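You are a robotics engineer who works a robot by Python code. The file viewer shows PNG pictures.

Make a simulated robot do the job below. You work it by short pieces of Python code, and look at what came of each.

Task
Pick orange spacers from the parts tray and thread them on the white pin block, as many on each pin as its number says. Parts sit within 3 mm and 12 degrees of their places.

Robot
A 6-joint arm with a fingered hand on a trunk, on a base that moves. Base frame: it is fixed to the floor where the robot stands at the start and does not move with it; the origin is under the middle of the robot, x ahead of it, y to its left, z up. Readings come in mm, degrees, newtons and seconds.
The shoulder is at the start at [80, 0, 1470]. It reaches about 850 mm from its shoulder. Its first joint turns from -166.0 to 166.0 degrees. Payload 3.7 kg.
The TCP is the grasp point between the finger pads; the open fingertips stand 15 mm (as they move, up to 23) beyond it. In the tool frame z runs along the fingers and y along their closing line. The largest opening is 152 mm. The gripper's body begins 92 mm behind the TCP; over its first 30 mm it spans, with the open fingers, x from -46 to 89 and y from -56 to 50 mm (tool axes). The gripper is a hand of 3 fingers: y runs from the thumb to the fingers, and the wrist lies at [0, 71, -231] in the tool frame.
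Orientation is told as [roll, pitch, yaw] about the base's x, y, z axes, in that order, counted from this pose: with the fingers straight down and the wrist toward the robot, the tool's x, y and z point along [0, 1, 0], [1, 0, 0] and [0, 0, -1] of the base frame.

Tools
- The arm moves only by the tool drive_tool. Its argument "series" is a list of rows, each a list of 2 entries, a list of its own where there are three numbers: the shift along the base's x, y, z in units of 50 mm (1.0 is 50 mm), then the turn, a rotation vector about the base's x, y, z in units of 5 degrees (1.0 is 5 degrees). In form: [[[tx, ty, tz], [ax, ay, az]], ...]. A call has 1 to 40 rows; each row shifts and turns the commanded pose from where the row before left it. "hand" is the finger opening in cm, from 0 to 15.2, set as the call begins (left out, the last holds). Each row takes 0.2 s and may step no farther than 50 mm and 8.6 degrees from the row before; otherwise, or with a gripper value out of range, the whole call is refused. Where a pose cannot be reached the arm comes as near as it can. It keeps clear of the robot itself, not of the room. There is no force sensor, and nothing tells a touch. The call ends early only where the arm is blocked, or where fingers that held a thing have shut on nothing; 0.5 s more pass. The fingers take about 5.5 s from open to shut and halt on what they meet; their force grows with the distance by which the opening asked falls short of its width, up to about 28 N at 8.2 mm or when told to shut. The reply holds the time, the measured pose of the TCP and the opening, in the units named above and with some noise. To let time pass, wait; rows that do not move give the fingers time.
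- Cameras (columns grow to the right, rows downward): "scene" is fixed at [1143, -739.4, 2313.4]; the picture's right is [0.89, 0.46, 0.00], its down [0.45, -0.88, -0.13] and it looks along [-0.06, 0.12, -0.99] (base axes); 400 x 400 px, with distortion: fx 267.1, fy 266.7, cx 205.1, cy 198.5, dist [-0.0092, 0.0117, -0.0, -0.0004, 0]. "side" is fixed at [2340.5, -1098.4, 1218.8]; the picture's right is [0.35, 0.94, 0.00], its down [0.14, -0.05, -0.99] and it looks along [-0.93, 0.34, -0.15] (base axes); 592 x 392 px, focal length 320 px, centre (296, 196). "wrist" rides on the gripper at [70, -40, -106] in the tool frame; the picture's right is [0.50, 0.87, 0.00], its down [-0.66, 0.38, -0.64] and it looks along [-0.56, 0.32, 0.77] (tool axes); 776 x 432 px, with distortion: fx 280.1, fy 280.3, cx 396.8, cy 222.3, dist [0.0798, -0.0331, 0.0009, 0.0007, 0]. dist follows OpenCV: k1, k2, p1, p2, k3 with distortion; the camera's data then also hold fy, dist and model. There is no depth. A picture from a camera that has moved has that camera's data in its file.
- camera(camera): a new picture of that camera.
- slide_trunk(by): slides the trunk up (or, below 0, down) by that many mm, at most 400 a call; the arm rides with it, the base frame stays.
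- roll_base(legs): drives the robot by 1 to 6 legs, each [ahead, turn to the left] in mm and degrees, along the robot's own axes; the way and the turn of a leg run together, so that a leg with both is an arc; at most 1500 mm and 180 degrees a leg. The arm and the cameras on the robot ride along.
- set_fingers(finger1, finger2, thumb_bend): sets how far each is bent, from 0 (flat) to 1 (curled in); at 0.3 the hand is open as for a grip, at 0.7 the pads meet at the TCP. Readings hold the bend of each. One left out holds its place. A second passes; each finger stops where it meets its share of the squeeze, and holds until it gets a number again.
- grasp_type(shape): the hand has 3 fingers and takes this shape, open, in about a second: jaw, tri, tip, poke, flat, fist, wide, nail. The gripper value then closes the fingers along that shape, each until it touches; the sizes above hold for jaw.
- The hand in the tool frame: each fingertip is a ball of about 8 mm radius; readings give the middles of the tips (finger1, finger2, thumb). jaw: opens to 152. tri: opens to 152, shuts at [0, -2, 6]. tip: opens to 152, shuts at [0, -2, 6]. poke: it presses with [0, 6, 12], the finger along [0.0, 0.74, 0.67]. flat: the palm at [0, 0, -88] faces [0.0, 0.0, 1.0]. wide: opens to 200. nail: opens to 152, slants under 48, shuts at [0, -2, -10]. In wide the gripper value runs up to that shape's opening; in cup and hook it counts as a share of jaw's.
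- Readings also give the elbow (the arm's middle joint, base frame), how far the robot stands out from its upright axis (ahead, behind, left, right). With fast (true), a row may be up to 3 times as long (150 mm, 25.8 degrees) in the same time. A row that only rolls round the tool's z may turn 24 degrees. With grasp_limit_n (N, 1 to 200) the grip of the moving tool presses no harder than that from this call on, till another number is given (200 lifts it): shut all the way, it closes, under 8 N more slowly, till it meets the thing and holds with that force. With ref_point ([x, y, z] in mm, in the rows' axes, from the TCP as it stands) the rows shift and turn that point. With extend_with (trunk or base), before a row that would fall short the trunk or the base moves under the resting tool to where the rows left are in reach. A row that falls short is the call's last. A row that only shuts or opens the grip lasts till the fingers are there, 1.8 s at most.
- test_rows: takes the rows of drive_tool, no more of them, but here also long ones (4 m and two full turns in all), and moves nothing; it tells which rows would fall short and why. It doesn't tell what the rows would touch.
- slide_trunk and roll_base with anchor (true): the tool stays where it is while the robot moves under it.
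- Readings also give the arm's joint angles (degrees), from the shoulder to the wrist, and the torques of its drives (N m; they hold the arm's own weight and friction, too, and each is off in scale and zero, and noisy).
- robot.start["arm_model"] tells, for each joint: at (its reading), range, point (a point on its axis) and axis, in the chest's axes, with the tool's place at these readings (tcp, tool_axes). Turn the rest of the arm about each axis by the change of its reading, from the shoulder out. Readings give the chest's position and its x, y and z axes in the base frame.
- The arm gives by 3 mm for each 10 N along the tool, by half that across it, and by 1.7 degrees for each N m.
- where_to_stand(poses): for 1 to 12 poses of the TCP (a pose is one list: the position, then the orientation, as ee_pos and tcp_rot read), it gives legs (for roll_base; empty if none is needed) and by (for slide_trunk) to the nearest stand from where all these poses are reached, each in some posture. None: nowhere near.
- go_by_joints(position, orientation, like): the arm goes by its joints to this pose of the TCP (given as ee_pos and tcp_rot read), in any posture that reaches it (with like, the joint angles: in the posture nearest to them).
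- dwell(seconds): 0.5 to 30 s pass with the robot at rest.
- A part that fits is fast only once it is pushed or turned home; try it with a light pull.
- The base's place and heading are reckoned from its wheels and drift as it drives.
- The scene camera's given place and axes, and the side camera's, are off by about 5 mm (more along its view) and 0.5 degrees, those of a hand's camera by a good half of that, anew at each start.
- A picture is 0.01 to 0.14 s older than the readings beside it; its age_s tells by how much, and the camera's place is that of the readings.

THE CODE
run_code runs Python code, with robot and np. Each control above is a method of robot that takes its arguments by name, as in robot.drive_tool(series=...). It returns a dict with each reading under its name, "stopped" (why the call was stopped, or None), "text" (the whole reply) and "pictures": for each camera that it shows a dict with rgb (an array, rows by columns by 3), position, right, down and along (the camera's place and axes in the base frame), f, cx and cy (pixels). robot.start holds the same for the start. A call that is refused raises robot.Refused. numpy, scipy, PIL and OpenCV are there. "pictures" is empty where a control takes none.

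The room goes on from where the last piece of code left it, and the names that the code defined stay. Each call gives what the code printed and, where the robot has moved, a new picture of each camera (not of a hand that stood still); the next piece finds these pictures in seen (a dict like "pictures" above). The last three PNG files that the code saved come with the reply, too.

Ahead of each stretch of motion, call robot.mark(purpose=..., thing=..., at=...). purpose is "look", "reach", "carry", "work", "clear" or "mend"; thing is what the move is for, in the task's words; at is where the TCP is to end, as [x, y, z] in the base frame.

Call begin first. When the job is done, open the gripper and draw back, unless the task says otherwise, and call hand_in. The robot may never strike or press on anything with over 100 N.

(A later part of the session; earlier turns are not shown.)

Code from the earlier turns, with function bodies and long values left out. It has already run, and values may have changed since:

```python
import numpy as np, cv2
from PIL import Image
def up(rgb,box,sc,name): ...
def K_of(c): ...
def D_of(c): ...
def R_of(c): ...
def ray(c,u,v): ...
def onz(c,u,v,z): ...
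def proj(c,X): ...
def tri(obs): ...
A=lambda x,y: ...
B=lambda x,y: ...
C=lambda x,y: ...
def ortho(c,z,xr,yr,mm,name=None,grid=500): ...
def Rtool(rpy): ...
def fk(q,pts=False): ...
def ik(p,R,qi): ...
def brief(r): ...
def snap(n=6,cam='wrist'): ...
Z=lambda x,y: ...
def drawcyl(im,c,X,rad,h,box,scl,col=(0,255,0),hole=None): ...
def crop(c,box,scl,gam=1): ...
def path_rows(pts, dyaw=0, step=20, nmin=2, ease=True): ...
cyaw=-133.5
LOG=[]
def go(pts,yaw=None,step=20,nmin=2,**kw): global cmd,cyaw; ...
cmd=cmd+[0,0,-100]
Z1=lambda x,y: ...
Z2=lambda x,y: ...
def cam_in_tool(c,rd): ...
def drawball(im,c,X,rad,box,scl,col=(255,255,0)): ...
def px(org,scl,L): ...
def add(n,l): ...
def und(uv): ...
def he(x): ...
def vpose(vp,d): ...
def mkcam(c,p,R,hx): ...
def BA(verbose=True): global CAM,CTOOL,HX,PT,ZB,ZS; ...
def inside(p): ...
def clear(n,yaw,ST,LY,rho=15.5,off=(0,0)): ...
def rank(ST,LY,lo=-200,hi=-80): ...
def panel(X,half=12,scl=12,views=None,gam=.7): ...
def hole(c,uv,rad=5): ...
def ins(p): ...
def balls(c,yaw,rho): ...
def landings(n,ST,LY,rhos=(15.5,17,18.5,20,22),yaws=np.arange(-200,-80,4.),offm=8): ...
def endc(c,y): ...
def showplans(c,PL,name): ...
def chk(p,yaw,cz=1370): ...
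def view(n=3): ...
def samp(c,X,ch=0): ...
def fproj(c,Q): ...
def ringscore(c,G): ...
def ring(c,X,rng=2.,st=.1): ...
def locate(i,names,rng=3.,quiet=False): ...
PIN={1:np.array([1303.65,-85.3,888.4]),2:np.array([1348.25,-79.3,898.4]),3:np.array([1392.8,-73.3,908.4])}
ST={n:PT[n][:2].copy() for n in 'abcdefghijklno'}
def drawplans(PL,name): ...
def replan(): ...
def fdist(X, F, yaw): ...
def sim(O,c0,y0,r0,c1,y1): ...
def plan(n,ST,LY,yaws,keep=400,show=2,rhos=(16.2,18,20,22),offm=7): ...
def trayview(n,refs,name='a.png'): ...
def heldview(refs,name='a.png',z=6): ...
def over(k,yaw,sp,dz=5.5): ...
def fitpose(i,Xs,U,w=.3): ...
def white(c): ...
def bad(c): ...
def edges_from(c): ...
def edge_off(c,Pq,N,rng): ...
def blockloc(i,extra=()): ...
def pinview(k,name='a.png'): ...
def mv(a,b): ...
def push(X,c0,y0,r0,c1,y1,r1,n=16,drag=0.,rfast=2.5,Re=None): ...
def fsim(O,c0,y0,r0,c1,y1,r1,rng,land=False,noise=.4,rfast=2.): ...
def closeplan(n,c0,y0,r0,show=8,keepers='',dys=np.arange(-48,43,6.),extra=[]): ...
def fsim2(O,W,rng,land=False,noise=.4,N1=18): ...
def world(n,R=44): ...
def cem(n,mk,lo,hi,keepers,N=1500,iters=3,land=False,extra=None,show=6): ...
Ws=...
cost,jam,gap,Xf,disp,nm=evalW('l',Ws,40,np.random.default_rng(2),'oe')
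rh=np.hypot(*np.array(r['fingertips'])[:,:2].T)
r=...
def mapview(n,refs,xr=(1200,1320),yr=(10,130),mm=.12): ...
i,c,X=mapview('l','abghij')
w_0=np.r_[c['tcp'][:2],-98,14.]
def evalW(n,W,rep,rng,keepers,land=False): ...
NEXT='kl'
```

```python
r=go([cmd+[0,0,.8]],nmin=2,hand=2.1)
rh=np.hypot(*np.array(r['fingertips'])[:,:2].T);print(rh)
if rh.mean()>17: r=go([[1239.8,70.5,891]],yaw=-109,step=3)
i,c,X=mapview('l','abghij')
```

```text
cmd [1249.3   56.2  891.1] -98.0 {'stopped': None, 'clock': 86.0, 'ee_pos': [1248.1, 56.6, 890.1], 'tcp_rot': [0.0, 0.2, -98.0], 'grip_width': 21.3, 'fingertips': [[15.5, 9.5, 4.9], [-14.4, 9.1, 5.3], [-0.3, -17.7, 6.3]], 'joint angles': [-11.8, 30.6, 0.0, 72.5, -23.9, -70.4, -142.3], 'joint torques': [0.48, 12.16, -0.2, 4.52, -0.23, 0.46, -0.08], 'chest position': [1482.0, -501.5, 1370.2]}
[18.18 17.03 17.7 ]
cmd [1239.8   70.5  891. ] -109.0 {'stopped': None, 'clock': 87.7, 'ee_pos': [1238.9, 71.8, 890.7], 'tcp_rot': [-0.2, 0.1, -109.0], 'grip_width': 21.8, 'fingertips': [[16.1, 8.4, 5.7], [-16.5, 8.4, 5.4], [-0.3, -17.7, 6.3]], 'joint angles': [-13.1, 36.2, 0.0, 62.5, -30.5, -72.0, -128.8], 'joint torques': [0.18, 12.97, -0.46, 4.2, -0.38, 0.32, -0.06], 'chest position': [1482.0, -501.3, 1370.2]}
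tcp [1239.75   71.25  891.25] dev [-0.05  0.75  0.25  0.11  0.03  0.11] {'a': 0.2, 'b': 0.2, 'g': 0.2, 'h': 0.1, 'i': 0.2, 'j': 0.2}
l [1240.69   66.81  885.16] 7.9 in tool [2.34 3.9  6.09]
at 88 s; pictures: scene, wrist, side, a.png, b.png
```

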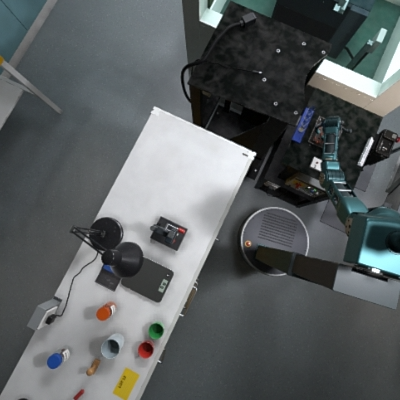

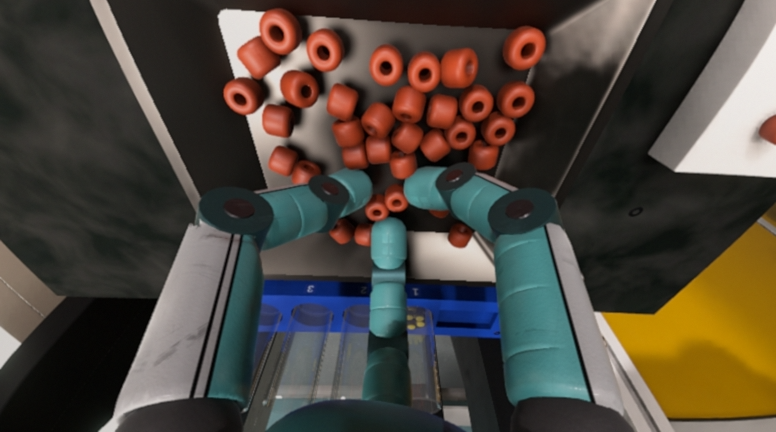

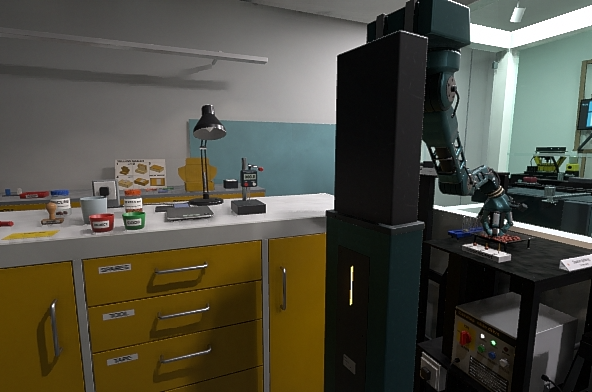

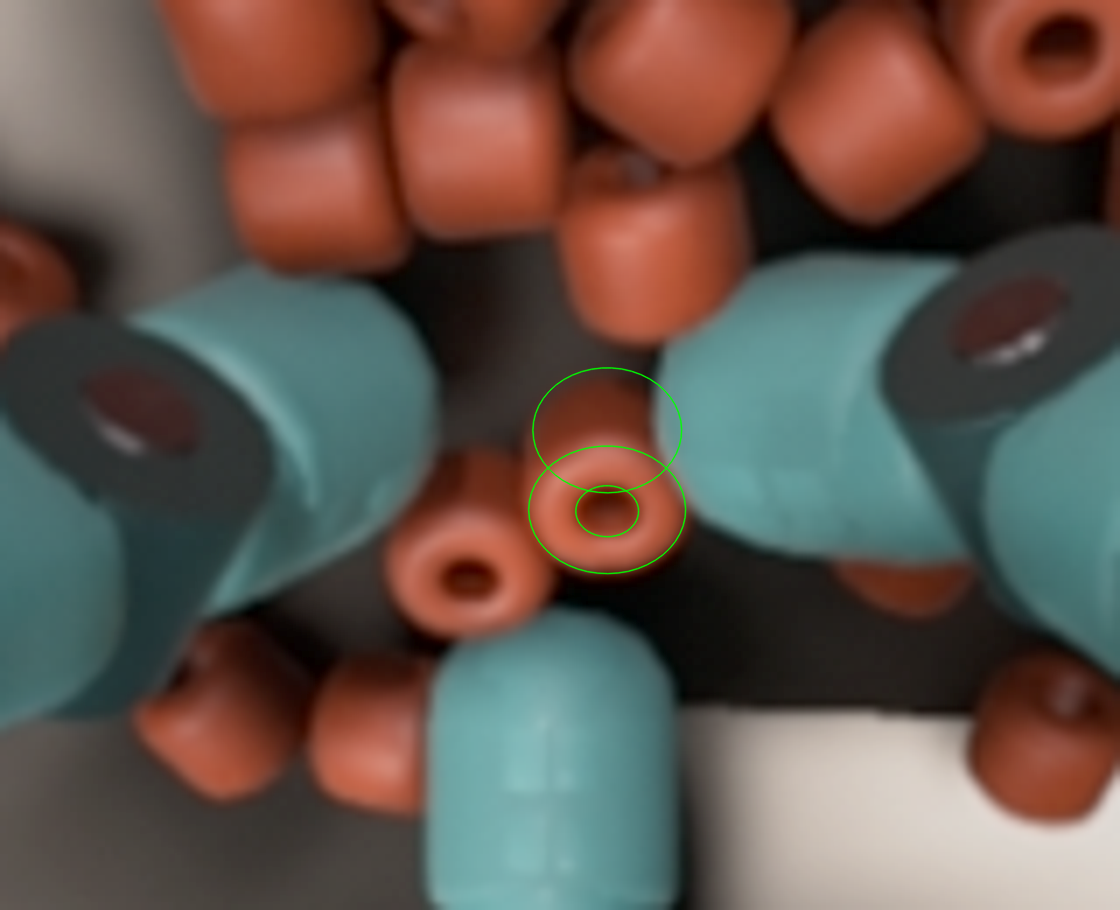

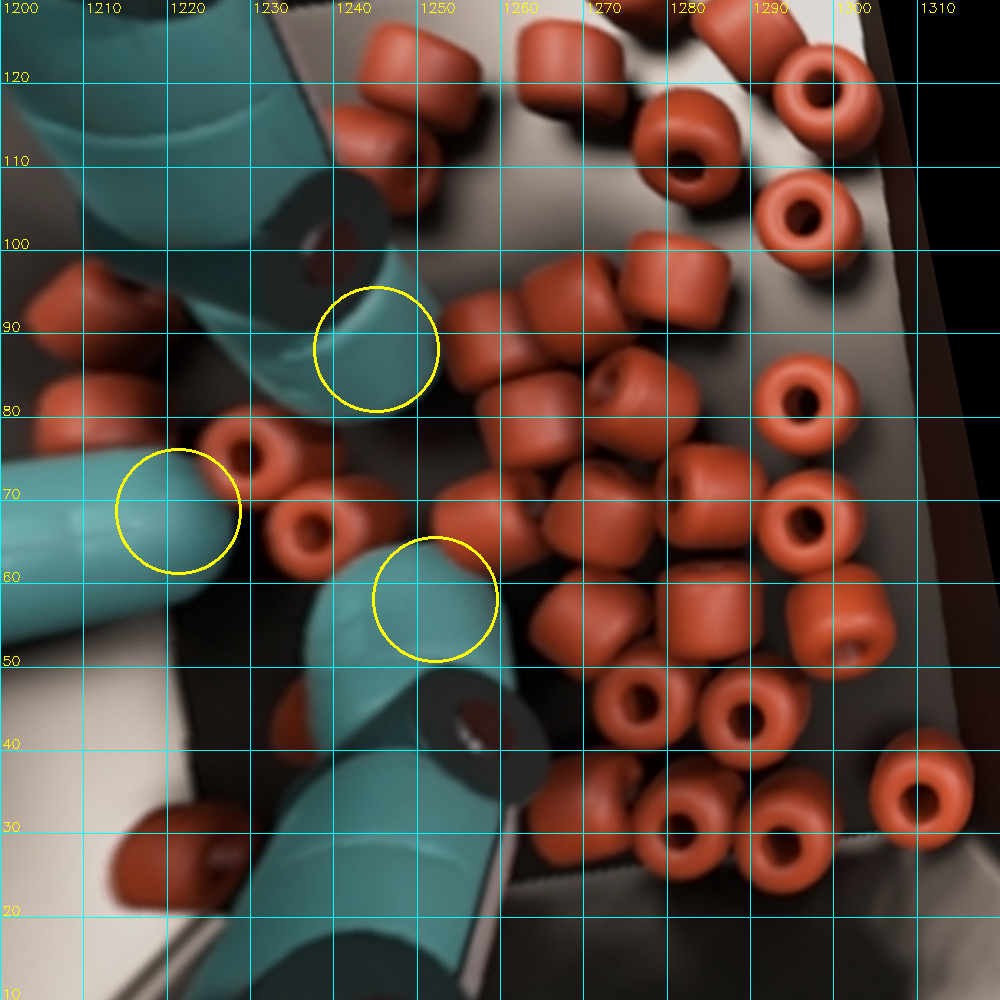

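```python
PT['l']=X;PT['k'],q=ring(c,onz(c,*px((310,130),7,[(468,580)])[0],ZS));print(PT['k'],q)
for n in 'edcf': PT[n]=ring(c,PT[n],3,.15)[0]
for n in ST: ST[n]=PT[n][:2].copy()
mv((1260.5,61.8),(1259.3,67.5));mv((1245.5,44.7),(1240.5,43.5));mv((1270,35),(1270.5,33));mv((1215.5,66.5),(1213,79));mv((1259,86.5),(1260,88.8));mv((1264,77.5),(1264.3,79));mv((1214,92.5),(1212.5,92.5))
w_0=np.r_[c['tcp'][:2],-109,18.]
for tgt in 'lk':
  for r2 in(18.,16.0):
    def mk(g):
        W=np.repeat(w_0[None,None],len(g),0).repeat(3,1);W[:,1,:3]+=g[:,:3];W[:,2,:3]=W[:,1,:3]+g[:,3:6];W[:,2,3]=r2;return W
    print(tgt,r2);res=cem(tgt,mk,[-10,-12,-25,-10,-12,-25],[10,14,15,10,12,15],'oe',N=1500,iters=4,show=3)
```

```text
[1232.8    75.34  885.16] 8.347397
l 18.0
[[1239.7, 71.2, -109.0, 18.0], [1237.9, 70.2, -117.8, 18.0], [1238.0, 58.2, -118.4, 18.0]] cost 0.24 jam 0.00 gap 16.8 tot 35 {'l': (1238, 59), 'k': (1232, 75)}
[[1239.7, 71.2, -109.0, 18.0], [1238.2, 69.8, -114.9, 18.0], [1238.1, 57.8, -120.6, 18.0]] cost 0.26 jam 0.00 gap 16.9 tot 33 {'l': (1238, 59)}
[[1239.7, 71.2, -109.0, 18.0], [1238.2, 70.2, -115.0, 18.0], [1237.1, 58.2, -122.3, 18.0]] cost 0.27 jam 0.00 gap 16.8 tot 35 {'l': (1237, 59), 'k': (1231, 75)}
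l 16.0
[[1239.7, 71.2, -109.0, 18.0], [1239.0, 64.0, -109.1, 18.0], [1240.2, 56.8, -116.5, 16.0]] cost 0.22 jam 0.00 gap 18.0 tot 29 {'l': (1239, 58), 'k': (1232, 74)}
[[1239.7, 71.2, -109.0, 18.0], [1237.4, 67.8, -118.0, 18.0], [1237.9, 56.3, -118.5, 16.0]] cost 0.23 jam 0.00 gap 18.0 tot 35 {'l': (1238, 57), 'k': (1232, 74)}
[[1239.7, 71.2, -109.0, 18.0], [1238.1, 65.4, -109.6, 18.0], [1240.0, 58.2, -114.7, 16.0]] cost 0.23 jam 0.00 gap 17.2 tot 28 {'l': (1239, 59), 'k': (1232, 74)}
k 18.0
[[1239.7, 71.2, -109.0, 18.0], [1245.1, 74.0, -98.6, 18.0], [1243.9, 82.4, -98.8, 18.0]] cost 0.29 jam 0.01 gap 17.0 tot 80 {'k': (1243, 83)}
[[1239.7, 71.2, -109.0, 18.0], [1245.1, 77.4, -107.7, 18.0], [1247.8, 85.2, -108.6, 18.0]] cost 0.31 jam 0.01 gap 19.3 tot 96 {'k': (1247, 85)}
[[1239.7, 71.2, -109.0, 18.0], [1243.8, 75.0, -105.4, 18.0], [1247.6, 84.0, -103.8, 18.0]] cost 0.32 jam 0.02 gap 19.1 tot 95 {'k': (1247, 84)}
k 16.0
[[1239.7, 71.2, -109.0, 18.0], [1243.0, 76.1, -95.4, 18.0], [1242.4, 83.8, -94.8, 16.0]] cost 0.28 jam 0.02 gap 16.9 tot 76 {'k': (1242, 84)}
[[1239.7, 71.2, -109.0, 18.0], [1242.4, 75.7, -97.6, 18.0], [1242.3, 84.6, -94.9, 16.0]] cost 0.28 jam 0.00 gap 17.0 tot 79 {'k': (1242, 84)}
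[[1239.7, 71.2, -109.0, 18.0], [1242.1, 76.2, -105.1, 18.0], [1244.4, 83.8, -102.1, 16.0]] cost 0.29 jam 0.01 gap 16.8 tot 75 {'k': (1244, 83)}
at 88 s; pictures: none, as the robot has not moved
```

```python
def goW(W,z,step=2.5,**kw):
    global cmd,cyaw
    rows=[];p=cmd.copy();y=cyaw
    for k,wp in enumerate(W):
        q=np.array([wp[0],wp[1],z[k] if np.ndim(z) else z]);n=int(max(1,np.ceil(np.linalg.norm(q-p)/step),np.ceil(abs(wp[2]-y)/5)))
        rows+=[[[float(v) for v in (q-p)/n/50],[0,0,float((wp[2]-y)/n/5)]]]*n;p=q;y=wp[2]
    r=robot.drive_tool(series=rows,**kw);cmd=p;cyaw=float(y)
    LOG.append((cmd.copy(),cyaw,{k:v for k,v in r.items() if k!='pictures'}))
    print('cmd',cmd,round(cyaw,1),{k:r.get(k) for k in ('stopped','clock','ee_pos','tcp_rot','grip_width','fingertips','joint angles','joint torques')});return r
r=goW([(1237.8,69.5,-118),(1238,57.8,-120)],[891,890.6])
i,c,X=mapview('l','abghij')
Xk,q=ring(c,PT['k'],3,.15);print('k',Xk,q,np.linalg.norm(Xk-X))
```

```text
cmd [1238.    57.8  890.6] -120.0 {'stopped': None, 'clock': 90.0, 'ee_pos': [1236.8, 57.8, 888.8], 'tcp_rot': [0.0, 0.0, -120.0], 'grip_width': 21.8, 'fingertips': [[16.1, 8.4, 5.7], [-16.5, 8.4, 5.4], [-0.3, -17.7, 6.3]], 'joint angles': [-14.9, 36.5, 0.0, 61.8, -35.1, -78.8, -117.7], 'joint torques': [0.4, 12.85, -0.2, 4.2, -0.44, 0.25, -0.02]}
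tcp [1237.94   57.93  890.95] dev [-0.06  0.13  0.35 -0.05 -0.    0.11] {'a': 0.3, 'b': 0.2, 'g': 0.2, 'h': 0.1, 'i': 0.2, 'j': 0.1}
l [1238.29   61.2   885.16] 8.1 in tool [-1.33 -3.01  5.8 ]
k [1231.11   74.63  885.16] 6.0027103 15.233415499231382
at 90 s; pictures: scene, wrist, side, a.png, b.png
```

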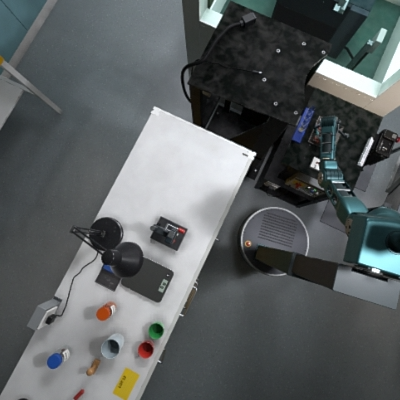

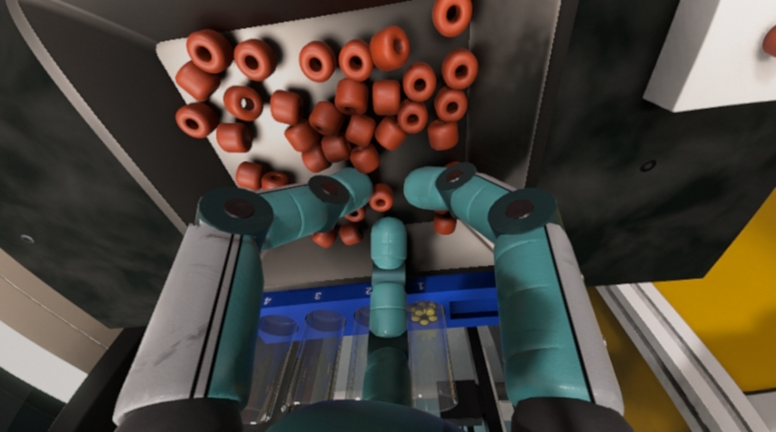

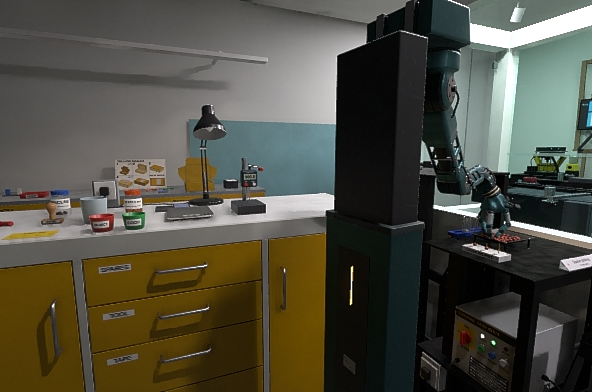

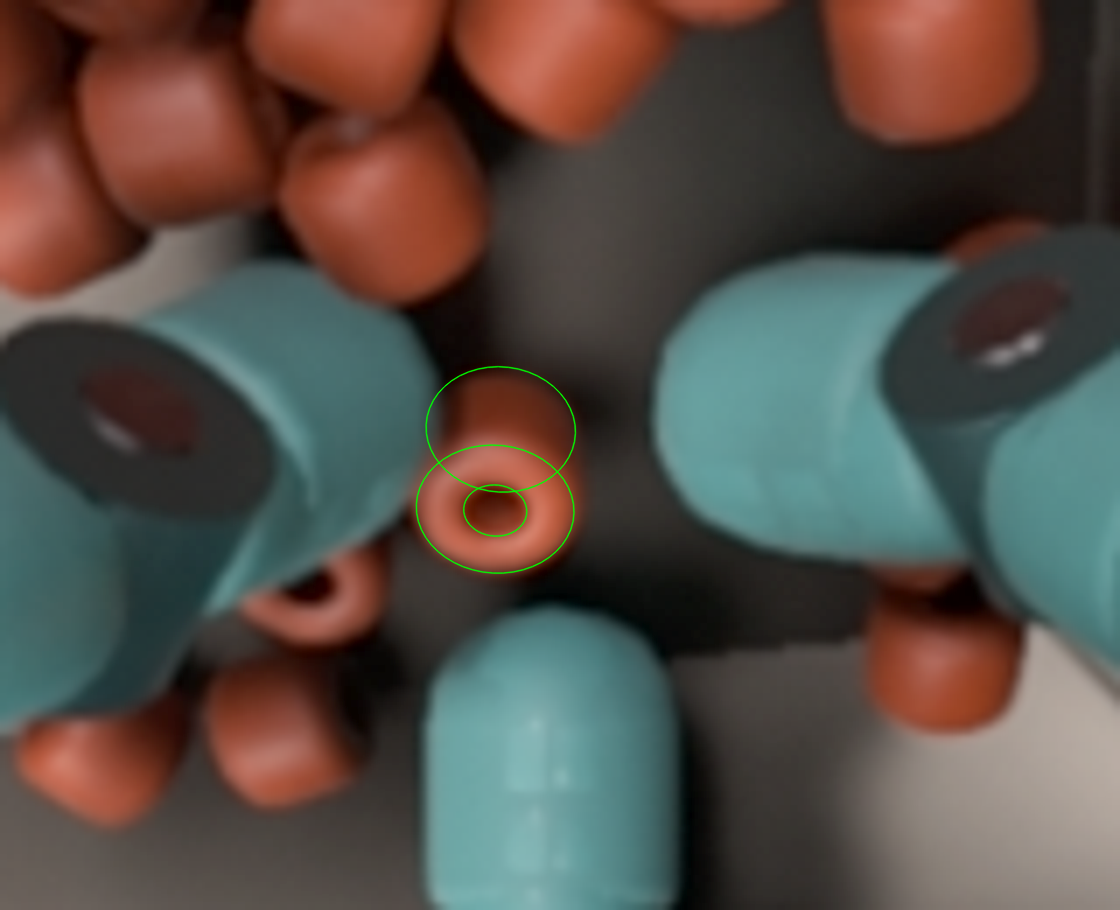

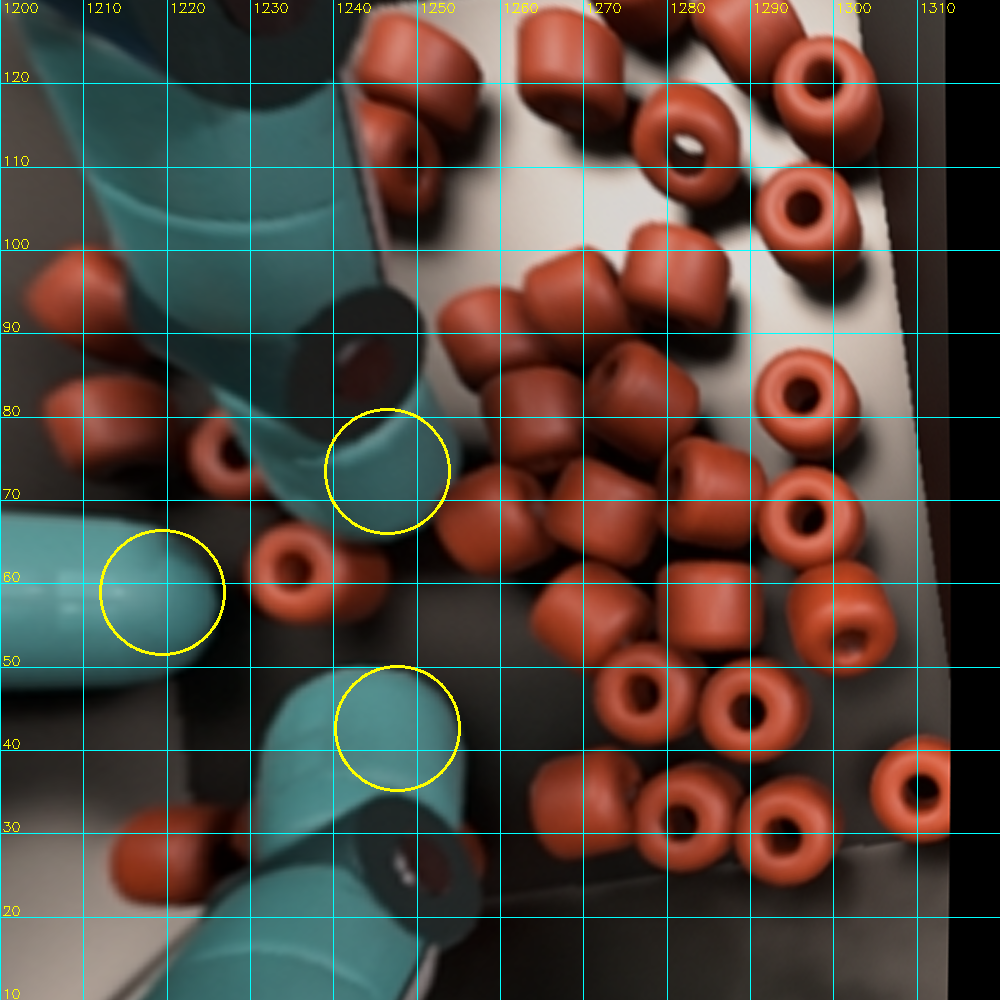

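```python
robot.mark(purpose='reach',thing='orange spacer in the parts tray',at=[1238,58.5,890.5])
r=go([cmd+[0,.7,-.5]],nmin=1,hand=0,grasp_limit_n=5)
i,c,X=heldview('abghij','b.png')
if 6<r['grip_width']<11.5:
    robot.mark(purpose='carry',thing='orange spacer to pin 2',at=[1348,-79,900.5])
    r=go([cmd+[0,0,26]],step=6.5)
    i,c,X=heldview('abghij');iL=i
    ortho(c,ZS-4.3,(1200,1325),(5,145),.13,'c.png',grid=10)
```

```text
cmd [1238.    58.5  890.1] -120.0 {'stopped': None, 'clock': 91.3, 'ee_pos': [1236.8, 58.1, 888.4], 'tcp_rot': [0.0, 0.0, -120.1], 'grip_width': 9.7, 'fingertips': [[11.5, 5.9, 5.8], [-11.4, 5.7, 5.7], [0.4, -10.3, 4.9]], 'joint angles': [-14.9, 36.6, 0.0, 61.6, -35.2, -78.7, -117.6], 'joint torques': [0.42, 11.81, -0.41, 3.59, -0.2, 0.22, -0.06], 'chest position': [1482.1, -501.5, 1370.2]}
tcp [1237.98   58.25  890.67] dev [-0.02 -0.25  0.57 -0.05 -0.    0.08] {'a': 0.2, 'b': 0.2, 'g': 0.1, 'h': 0.1, 'i': 0.2, 'j': 0.1}
bore in tool [-0.87  1.89  6.  ] 6.8
cmd [1238.    58.5  916.1] -120.0 {'stopped': None, 'clock': 92.5, 'ee_pos': [1236.0, 58.6, 914.8], 'tcp_rot': [0.0, 0.0, -120.1], 'grip_width': 9.8, 'fingertips': [[11.5, 5.9, 5.8], [-11.4, 5.7, 5.7], [0.4, -10.3, 4.9]], 'joint angles': [-14.9, 36.9, 0.0, 66.5, -34.7, -83.1, -120.6], 'joint torques': [0.48, 13.63, -0.37, 3.8, -0.37, 0.26, -0.1], 'chest position': [1482.0, -501.5, 1370.2]}
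tcp [1237.79   57.92  915.73] dev [-0.21 -0.58 -0.37 -0.08  0.03  0.12] {'a': 0.3, 'b': 0.3, 'g': 0.2, 'h': 0.1, 'i': 0.2, 'j': 0.0}
bore in tool [-0.88  1.86  6.  ] 6.6
at 93 s; pictures: scene, wrist, side, b.png, a.png, c.png
```

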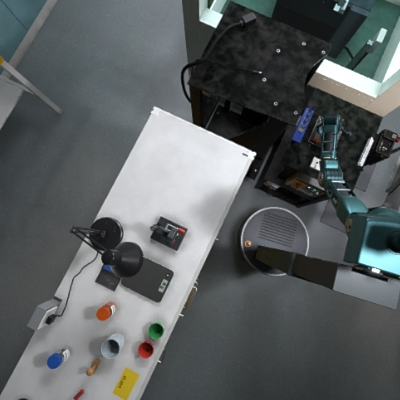

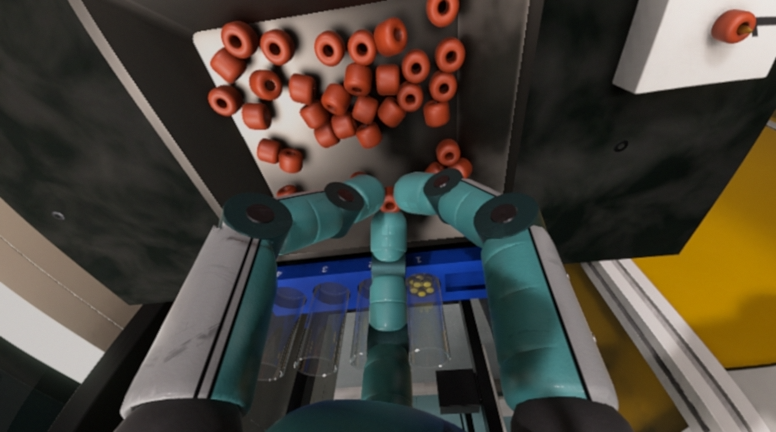

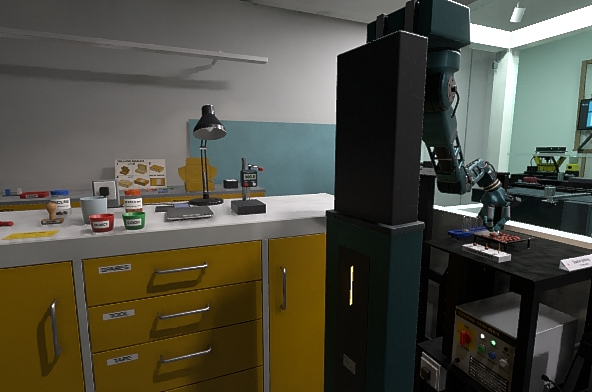

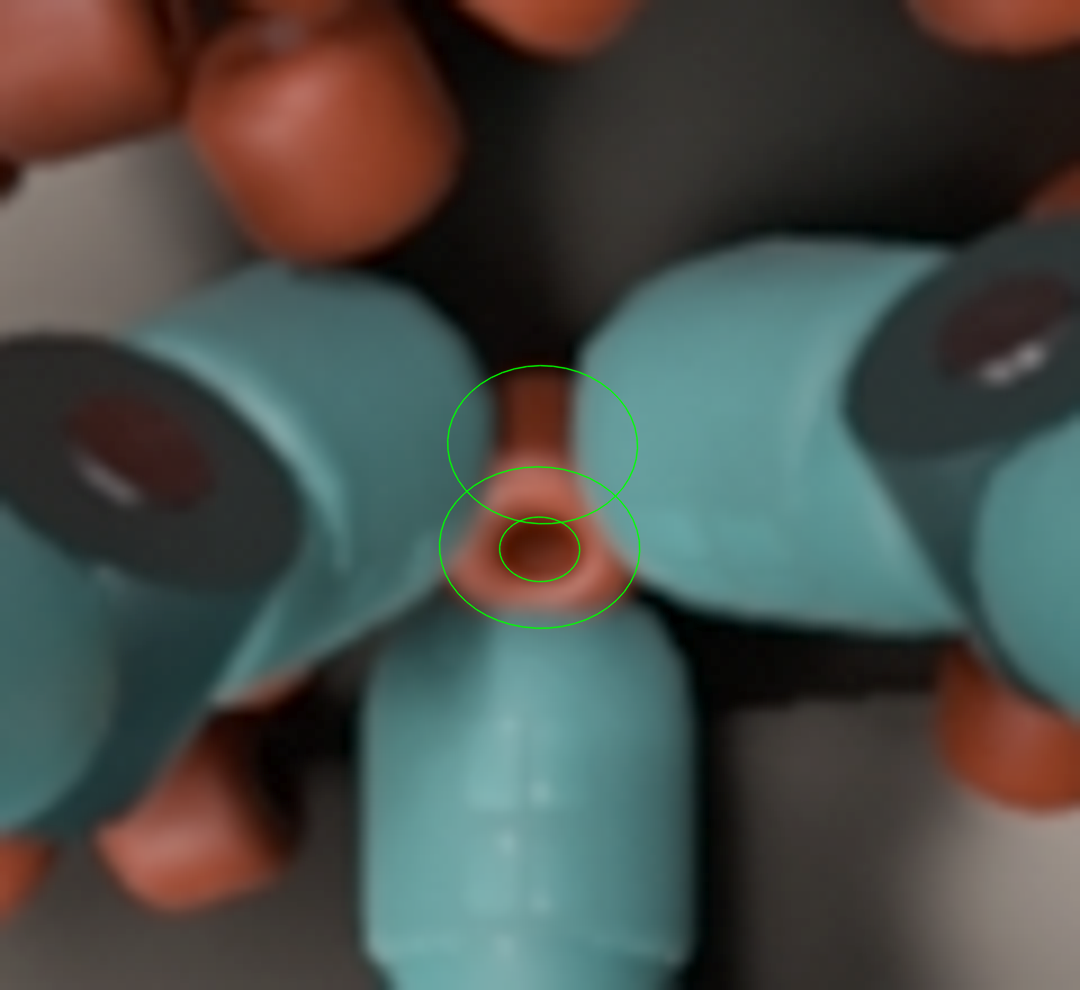

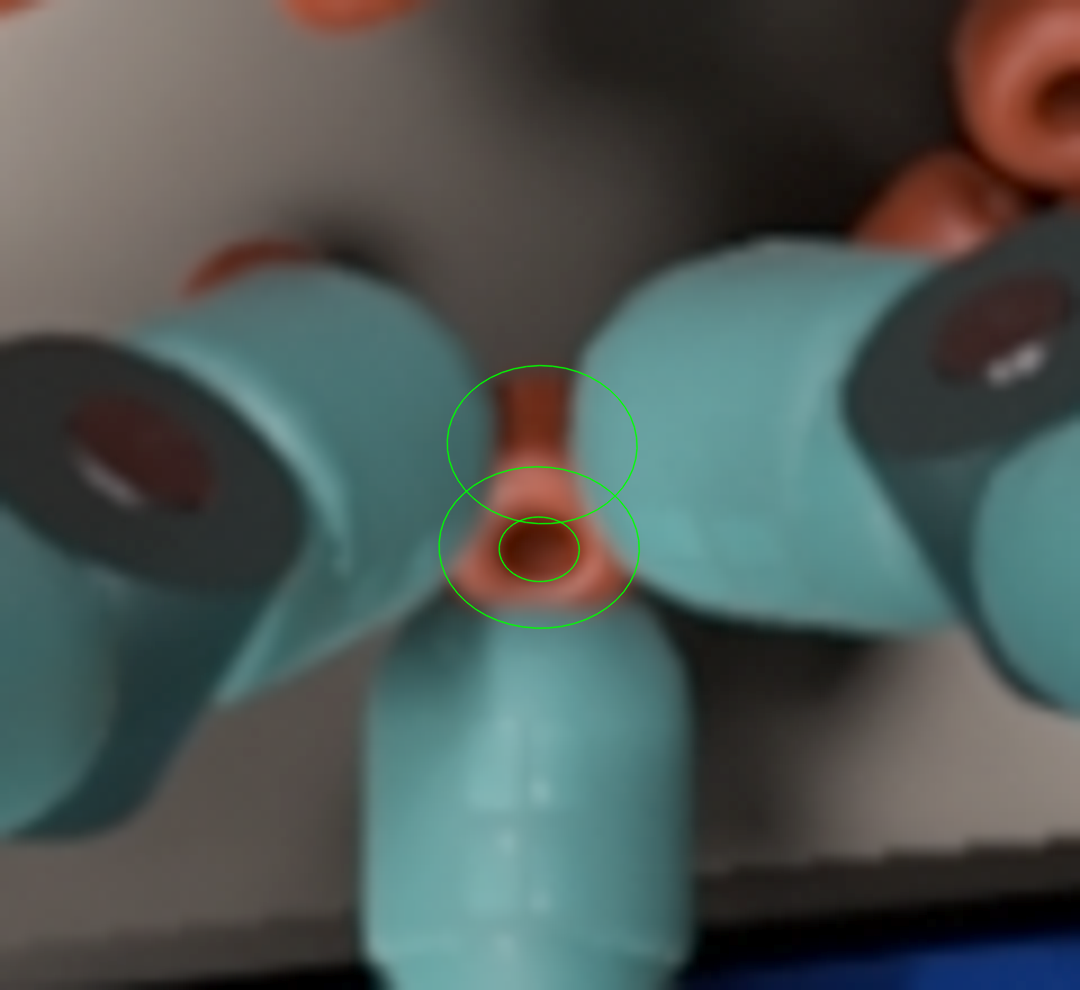

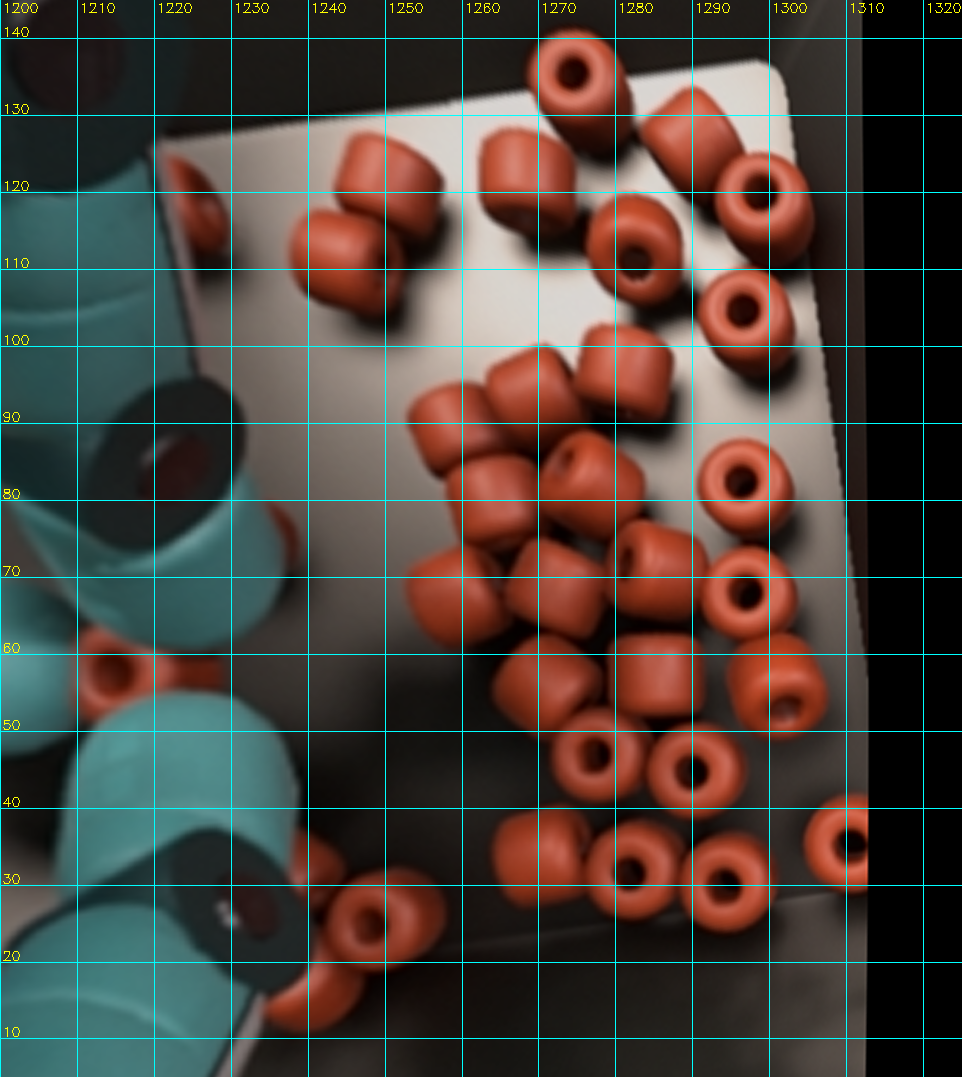

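```python
sp=X.copy();del ST['l']
def carry(k,yaw):
    p=over(k,yaw,sp,2.5)+[.3,.3,0];d=p-cmd;d[2]=0;d/=np.linalg.norm(d);top=p[2]+13
    Q=np.array([cmd+25*d+[0,0,(top-cmd[2])*.7],p-22*d+[0,0,15],p+[0,0,11]])
    rows=path_rows(Q-cmd,yaw-cyaw,22)+[[[0,0,-v/50],[0,0,0]] for v in(4.5,4,2.5)]
    return run(rows,p,yaw)
def run(rows,p,yaw,**kw):
    global cmd,cyaw
    r=robot.drive_tool(series=rows,**kw);cmd=np.array(p,float);cyaw=float(yaw)
    LOG.append((cmd.copy(),cyaw,{k:v for k,v in r.items() if k!='pictures'}))
    print('cmd',cmd,round(cyaw,1),{k:r.get(k) for k in ('stopped','clock','ee_pos','tcp_rot','grip_width','joint angles','joint torques')});return r
r=carry(2,-120)
i,c,e=pinview(2)
```

```text
cmd [1350.19  -77.77  916.9 ] -120.0 {'stopped': None, 'clock': 95.3, 'ee_pos': [1349.7, -77.6, 915.1], 'tcp_rot': [0.1, 0.0, -120.1], 'grip_width': 9.8, 'joint angles': [-10.4, 7.9, 0.0, 114.0, -32.8, -96.2, -134.4], 'joint torques': [0.6, 7.79, -0.16, 3.87, -0.27, 0.44, -0.03]}
blockloc n 675 dev [ 0.33  0.13  0.81  0.03  0.   -0.07] med 0.09
pin tip - spacer bottom [-0.63 -0.44 -3.31]
at 95 s; pictures: scene, wrist, side, a.png
```

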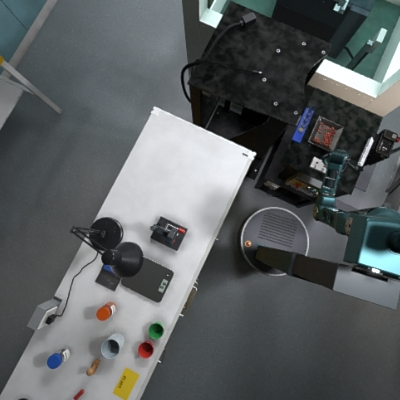

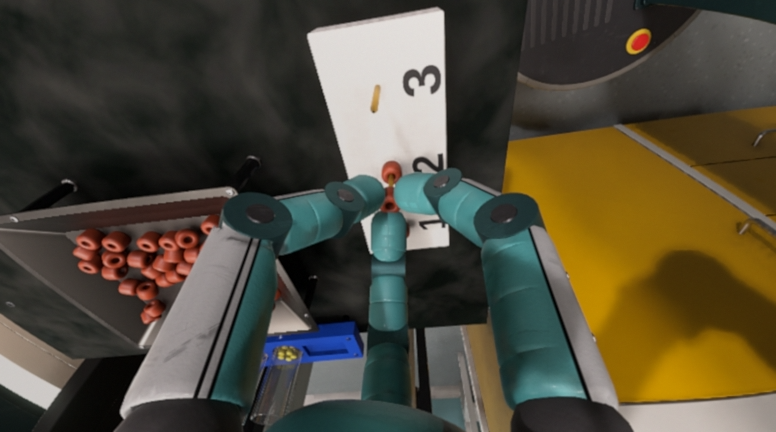

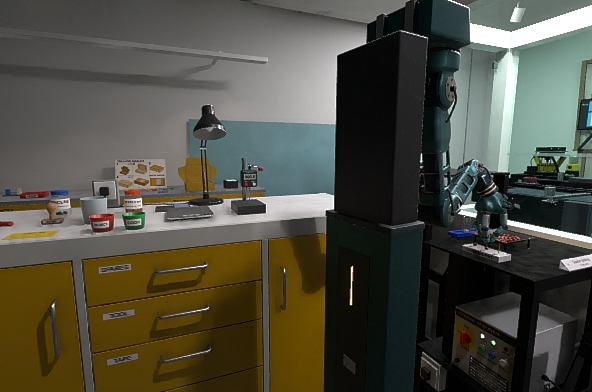

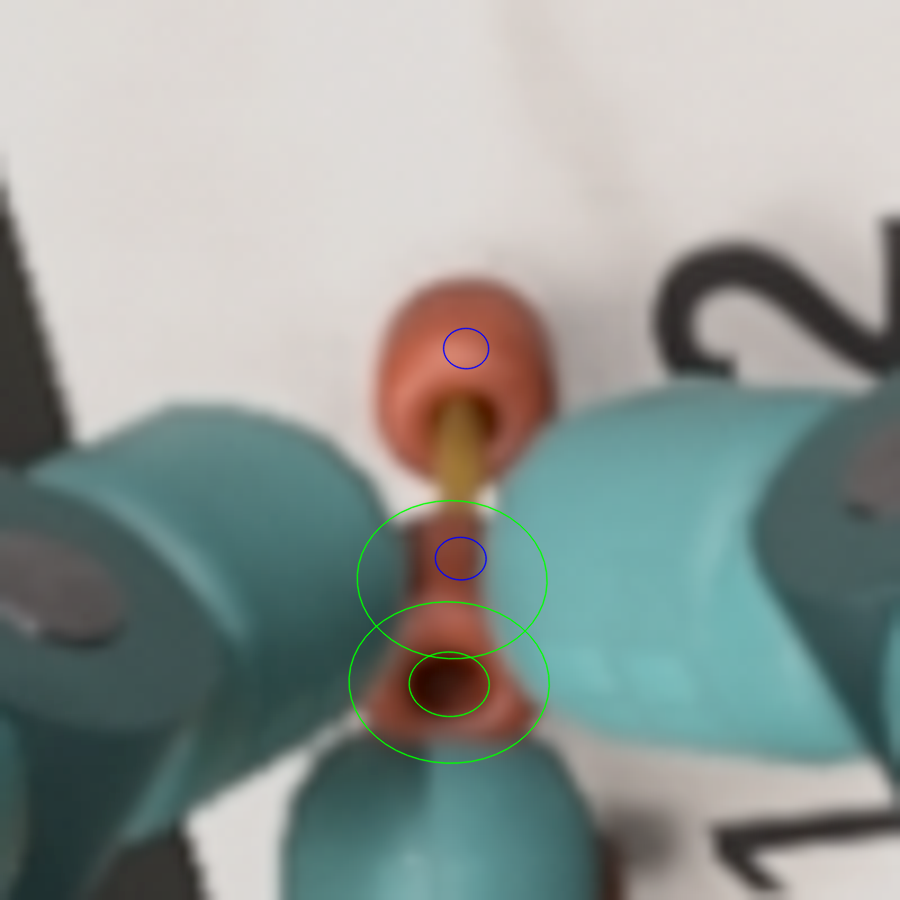

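```python
def thread(k,e,nbelow):
    xy=cmd[:2]+e[:2]*.85
    return goW([(*xy,cyaw)]*3,[cmd[2]-2.2,cmd[2]-8,890.4+10*nbelow],step=3)
r=thread(2,e,1)
i,c,e=pinview(2)
```

```text
cmd [1349.66  -78.15  900.4 ] -120.0 {'stopped': None, 'clock': 96.9, 'ee_pos': [1349.4, -77.5, 900.6], 'tcp_rot': [0.0, 0.0, -120.0], 'grip_width': 9.8, 'fingertips': [[11.5, 5.9, 5.8], [-11.4, 5.7, 5.7], [0.4, -10.3, 4.9]], 'joint angles': [-10.5, 6.9, 0.0, 111.7, -32.7, -93.4, -132.5], 'joint torques': [0.42, 6.6, -0.29, 3.87, -0.3, 0.47, -0.06]}
blockloc n 503 dev [ 0.02  0.79  1.8   0.03  0.03 -0.18] med 0.08
pin tip - spacer bottom [ 0.22 -0.74 12.2 ]
at 97 s; pictures: scene, wrist, side, a.png
```

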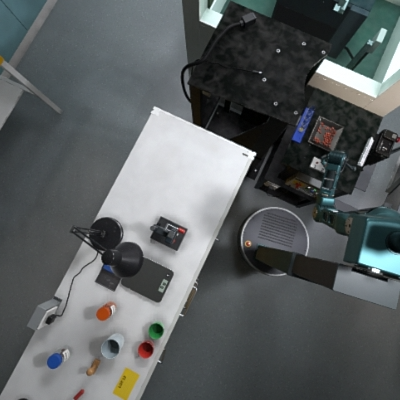

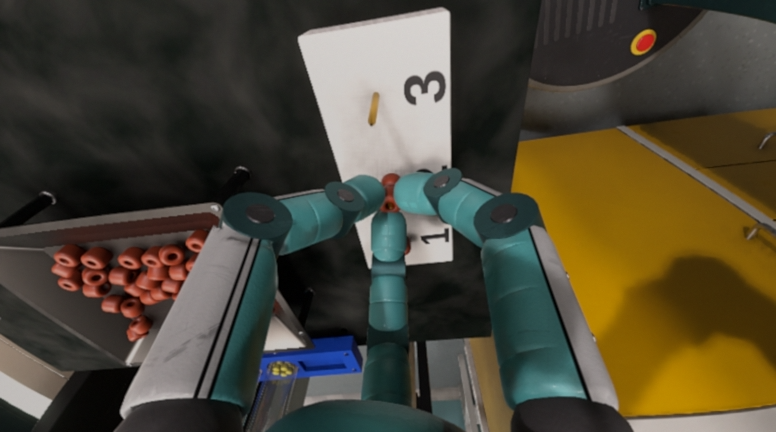

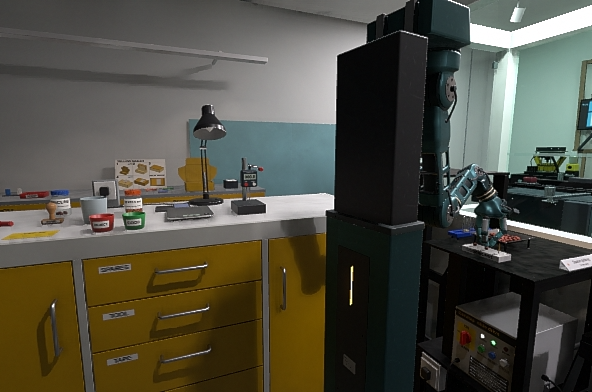

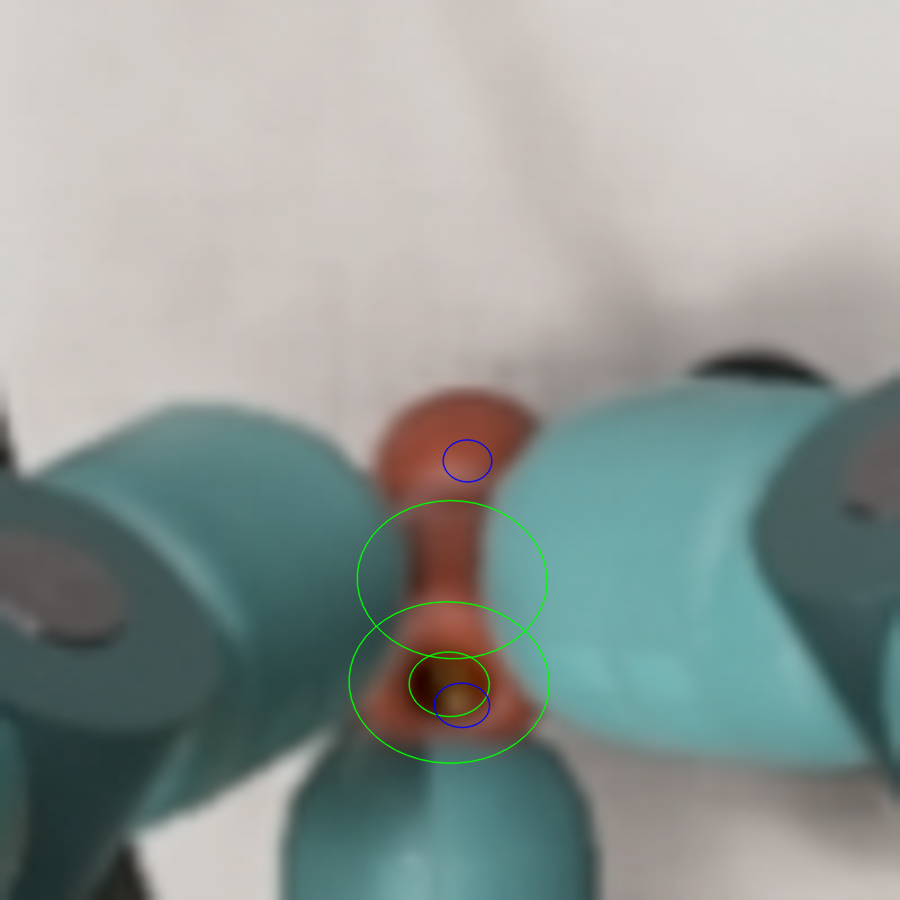

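```python
PT['k']=np.array([1230.5,75,ZS]);PT['o']=ring(CAM[iL],PT['o'],3,.15)[0];print(PT['o'])
for n in 'ko': ST[n]=PT[n][:2].copy()
mv((1240.5,43.5),(1238,31.5))
def landcost(n):
    O,nm=world(n,52);st=nm!='L';st[0]=False
    def f(W):
        F=balls(W[:,0,:2],W[:,0,2],W[:,0,3]);_,L=fdist(O[None],F,W[:,0,2]);L=L.min(2)-13.4
        wl=np.maximum(0,(2.3-ins(F)).max(1))*.56
        f.info=np.c_[L[:,0],L[:,1:].min(1),np.where(st,L,9).min(1),wl]
        return 2*np.maximum(0,1.2-L[:,0])+.05*np.maximum(0,-L[:,1:]).sum(1)+.5*np.maximum(0,-L[:,1:].min(1)-3)+.3*np.maximum(0,-f.info[:,2]-2)+.15*wl+.5*np.maximum(0,wl-3)+.2*(np.maximum(0,W[...,2]+78)+np.maximum(0,-160-W[...,2])).sum(1)
    return f
def grasp_plan(n,nph,keepers,rhos=(17.3,),N=1500,mvr=8,twist=15,show=2):
    out=[]
    for rh in rhos:
        def mk(g):
            W=np.zeros((len(g),nph+1,4));W[...,:3]=np.cumsum(g.reshape(len(g),-1,3),1);W[...,:2]+=ST[n];W[...,3]=rh
            if rh>20: W[:,-1,3]=18
            return W
        f=landcost(n);print(n,'rho',rh,'phases',nph);res=cem(n,mk,[-8,-8,-160]+[-mvr,-mvr,-twist]*nph,[8,8,-78]+[mvr,mvr,twist]*nph,keepers,N=N,iters=5,land=True,extra=f,show=show);f(res[0]);print('   target/any/upright/wall',f.info[0]);out.append(res)
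    return out
NEXT=''
out=grasp_plan('k',1,'oe',rhos=(17.3,19),mvr=4,twist=4)
```

```text
[1250.33   25.61  885.16]
k rho 17.3 phases 1
[[1235.5, 70.4, -103.7, 17.3], [1234.4, 74.4, -105.1, 17.3]] cost 0.06 jam 0.00 gap 22.8 tot 17 {'k': (1233, 75)}
[[1235.2, 71.1, -103.0, 17.3], [1234.2, 75.1, -103.6, 17.3]] cost 0.06 jam 0.00 gap 23.2 tot 19 {'k': (1234, 76)}
   target/any/upright/wall [1.55 1.   9.   0.  ]
k rho 19 phases 1
[[1236.6, 71.6, -105.8, 19.0], [1236.0, 75.4, -108.0, 19.0]] cost 0.13 jam 0.00 gap 24.5 tot 23 {'k': (1235, 76)}
[[1235.9, 72.4, -102.3, 19.0], [1235.5, 75.7, -100.7, 19.0]] cost 0.21 jam 0.00 gap 23.0 tot 24 {'k': (1235, 76)}
   target/any/upright/wall [ 1.37 -0.33  9.    0.29]
at 97 s; pictures: none, as the robot has not moved
```

```python
def leave_and_reach(k,tgt,yaw,op):
    top=PIN[k][2]+24
    robot.mark(purpose='clear',thing='orange spacer on pin %d'%k,at=[*cmd[:2].round(1),top])
    go([cmd],nmin=1,hand=op)
    robot.mark(purpose='reach',thing='orange spacer in the parts tray',at=[tgt[0],tgt[1],890.5])
    p=np.array(tgt,float);d=p-cmd;d[2]=0;d/=np.linalg.norm(d);a=np.r_[cmd[:2],top];h=top-cmd[2];n=int(np.ceil(h/11))
    Q=np.array([a+25*d+[0,0,6],p-17*d+[0,0,16],p])
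    return run([[[0,0,h/n/50],[0,0,0]]]*n+path_rows(Q-a,yaw-cyaw,20),p,yaw)
r=leave_and_reach(2,[1234,72,905],-102,1.9)
i,c,X=trayview('k','abcdefghij')
ortho(c,ZS-4.3,(1200,1325),(5,145),.15,'c.png',grid=10);
```

```text
cmd [1349.66  -78.15  900.4 ] -120.0 {'stopped': None, 'clock': 98.3, 'ee_pos': [1349.4, -77.5, 900.7], 'tcp_rot': [0.0, 0.0, -120.1], 'grip_width': 19.4, 'fingertips': [[15.1, 9.3, 6.3], [-15.1, 8.8, 6.0], [0.0, -17.1, 6.5]], 'joint angles': [-10.5, 6.9, 0.0, 111.7, -32.7, -93.4, -132.5], 'joint torques': [0.48, 6.93, -0.11, 4.12, -0.29, 0.36, -0.07], 'chest position': [1482.1, -501.5, 1370.2]}
cmd [1234.   72.  905.] -102.0 {'stopped': None, 'clock': 101.2, 'ee_pos': [1232.2, 72.7, 903.5], 'tcp_rot': [0.1, -0.2, -102.3], 'grip_width': 19.3, 'joint angles': [-12.9, 36.3, 0.0, 65.3, -26.7, -71.7, -136.8], 'joint torques': [0.65, 12.85, -0.3, 4.17, -0.27, 0.48, -0.09]}
tcp [1233.47   72.84  904.87] dev [-0.53  0.84 -0.13 -0.24 -0.03 -0.15] {'a': 0.2, 'b': 0.2, 'c': 0.1, 'd': 0.0, 'e': 0.1, 'f': 0.1, 'g': 0.2, 'h': 0.1, 'j': 0.2}
k [1230.67   75.23  885.16] 7.9 in tool [-3.27 -1.83 19.71]
at 101 s; pictures: scene, wrist, side, a.png, c.png
```

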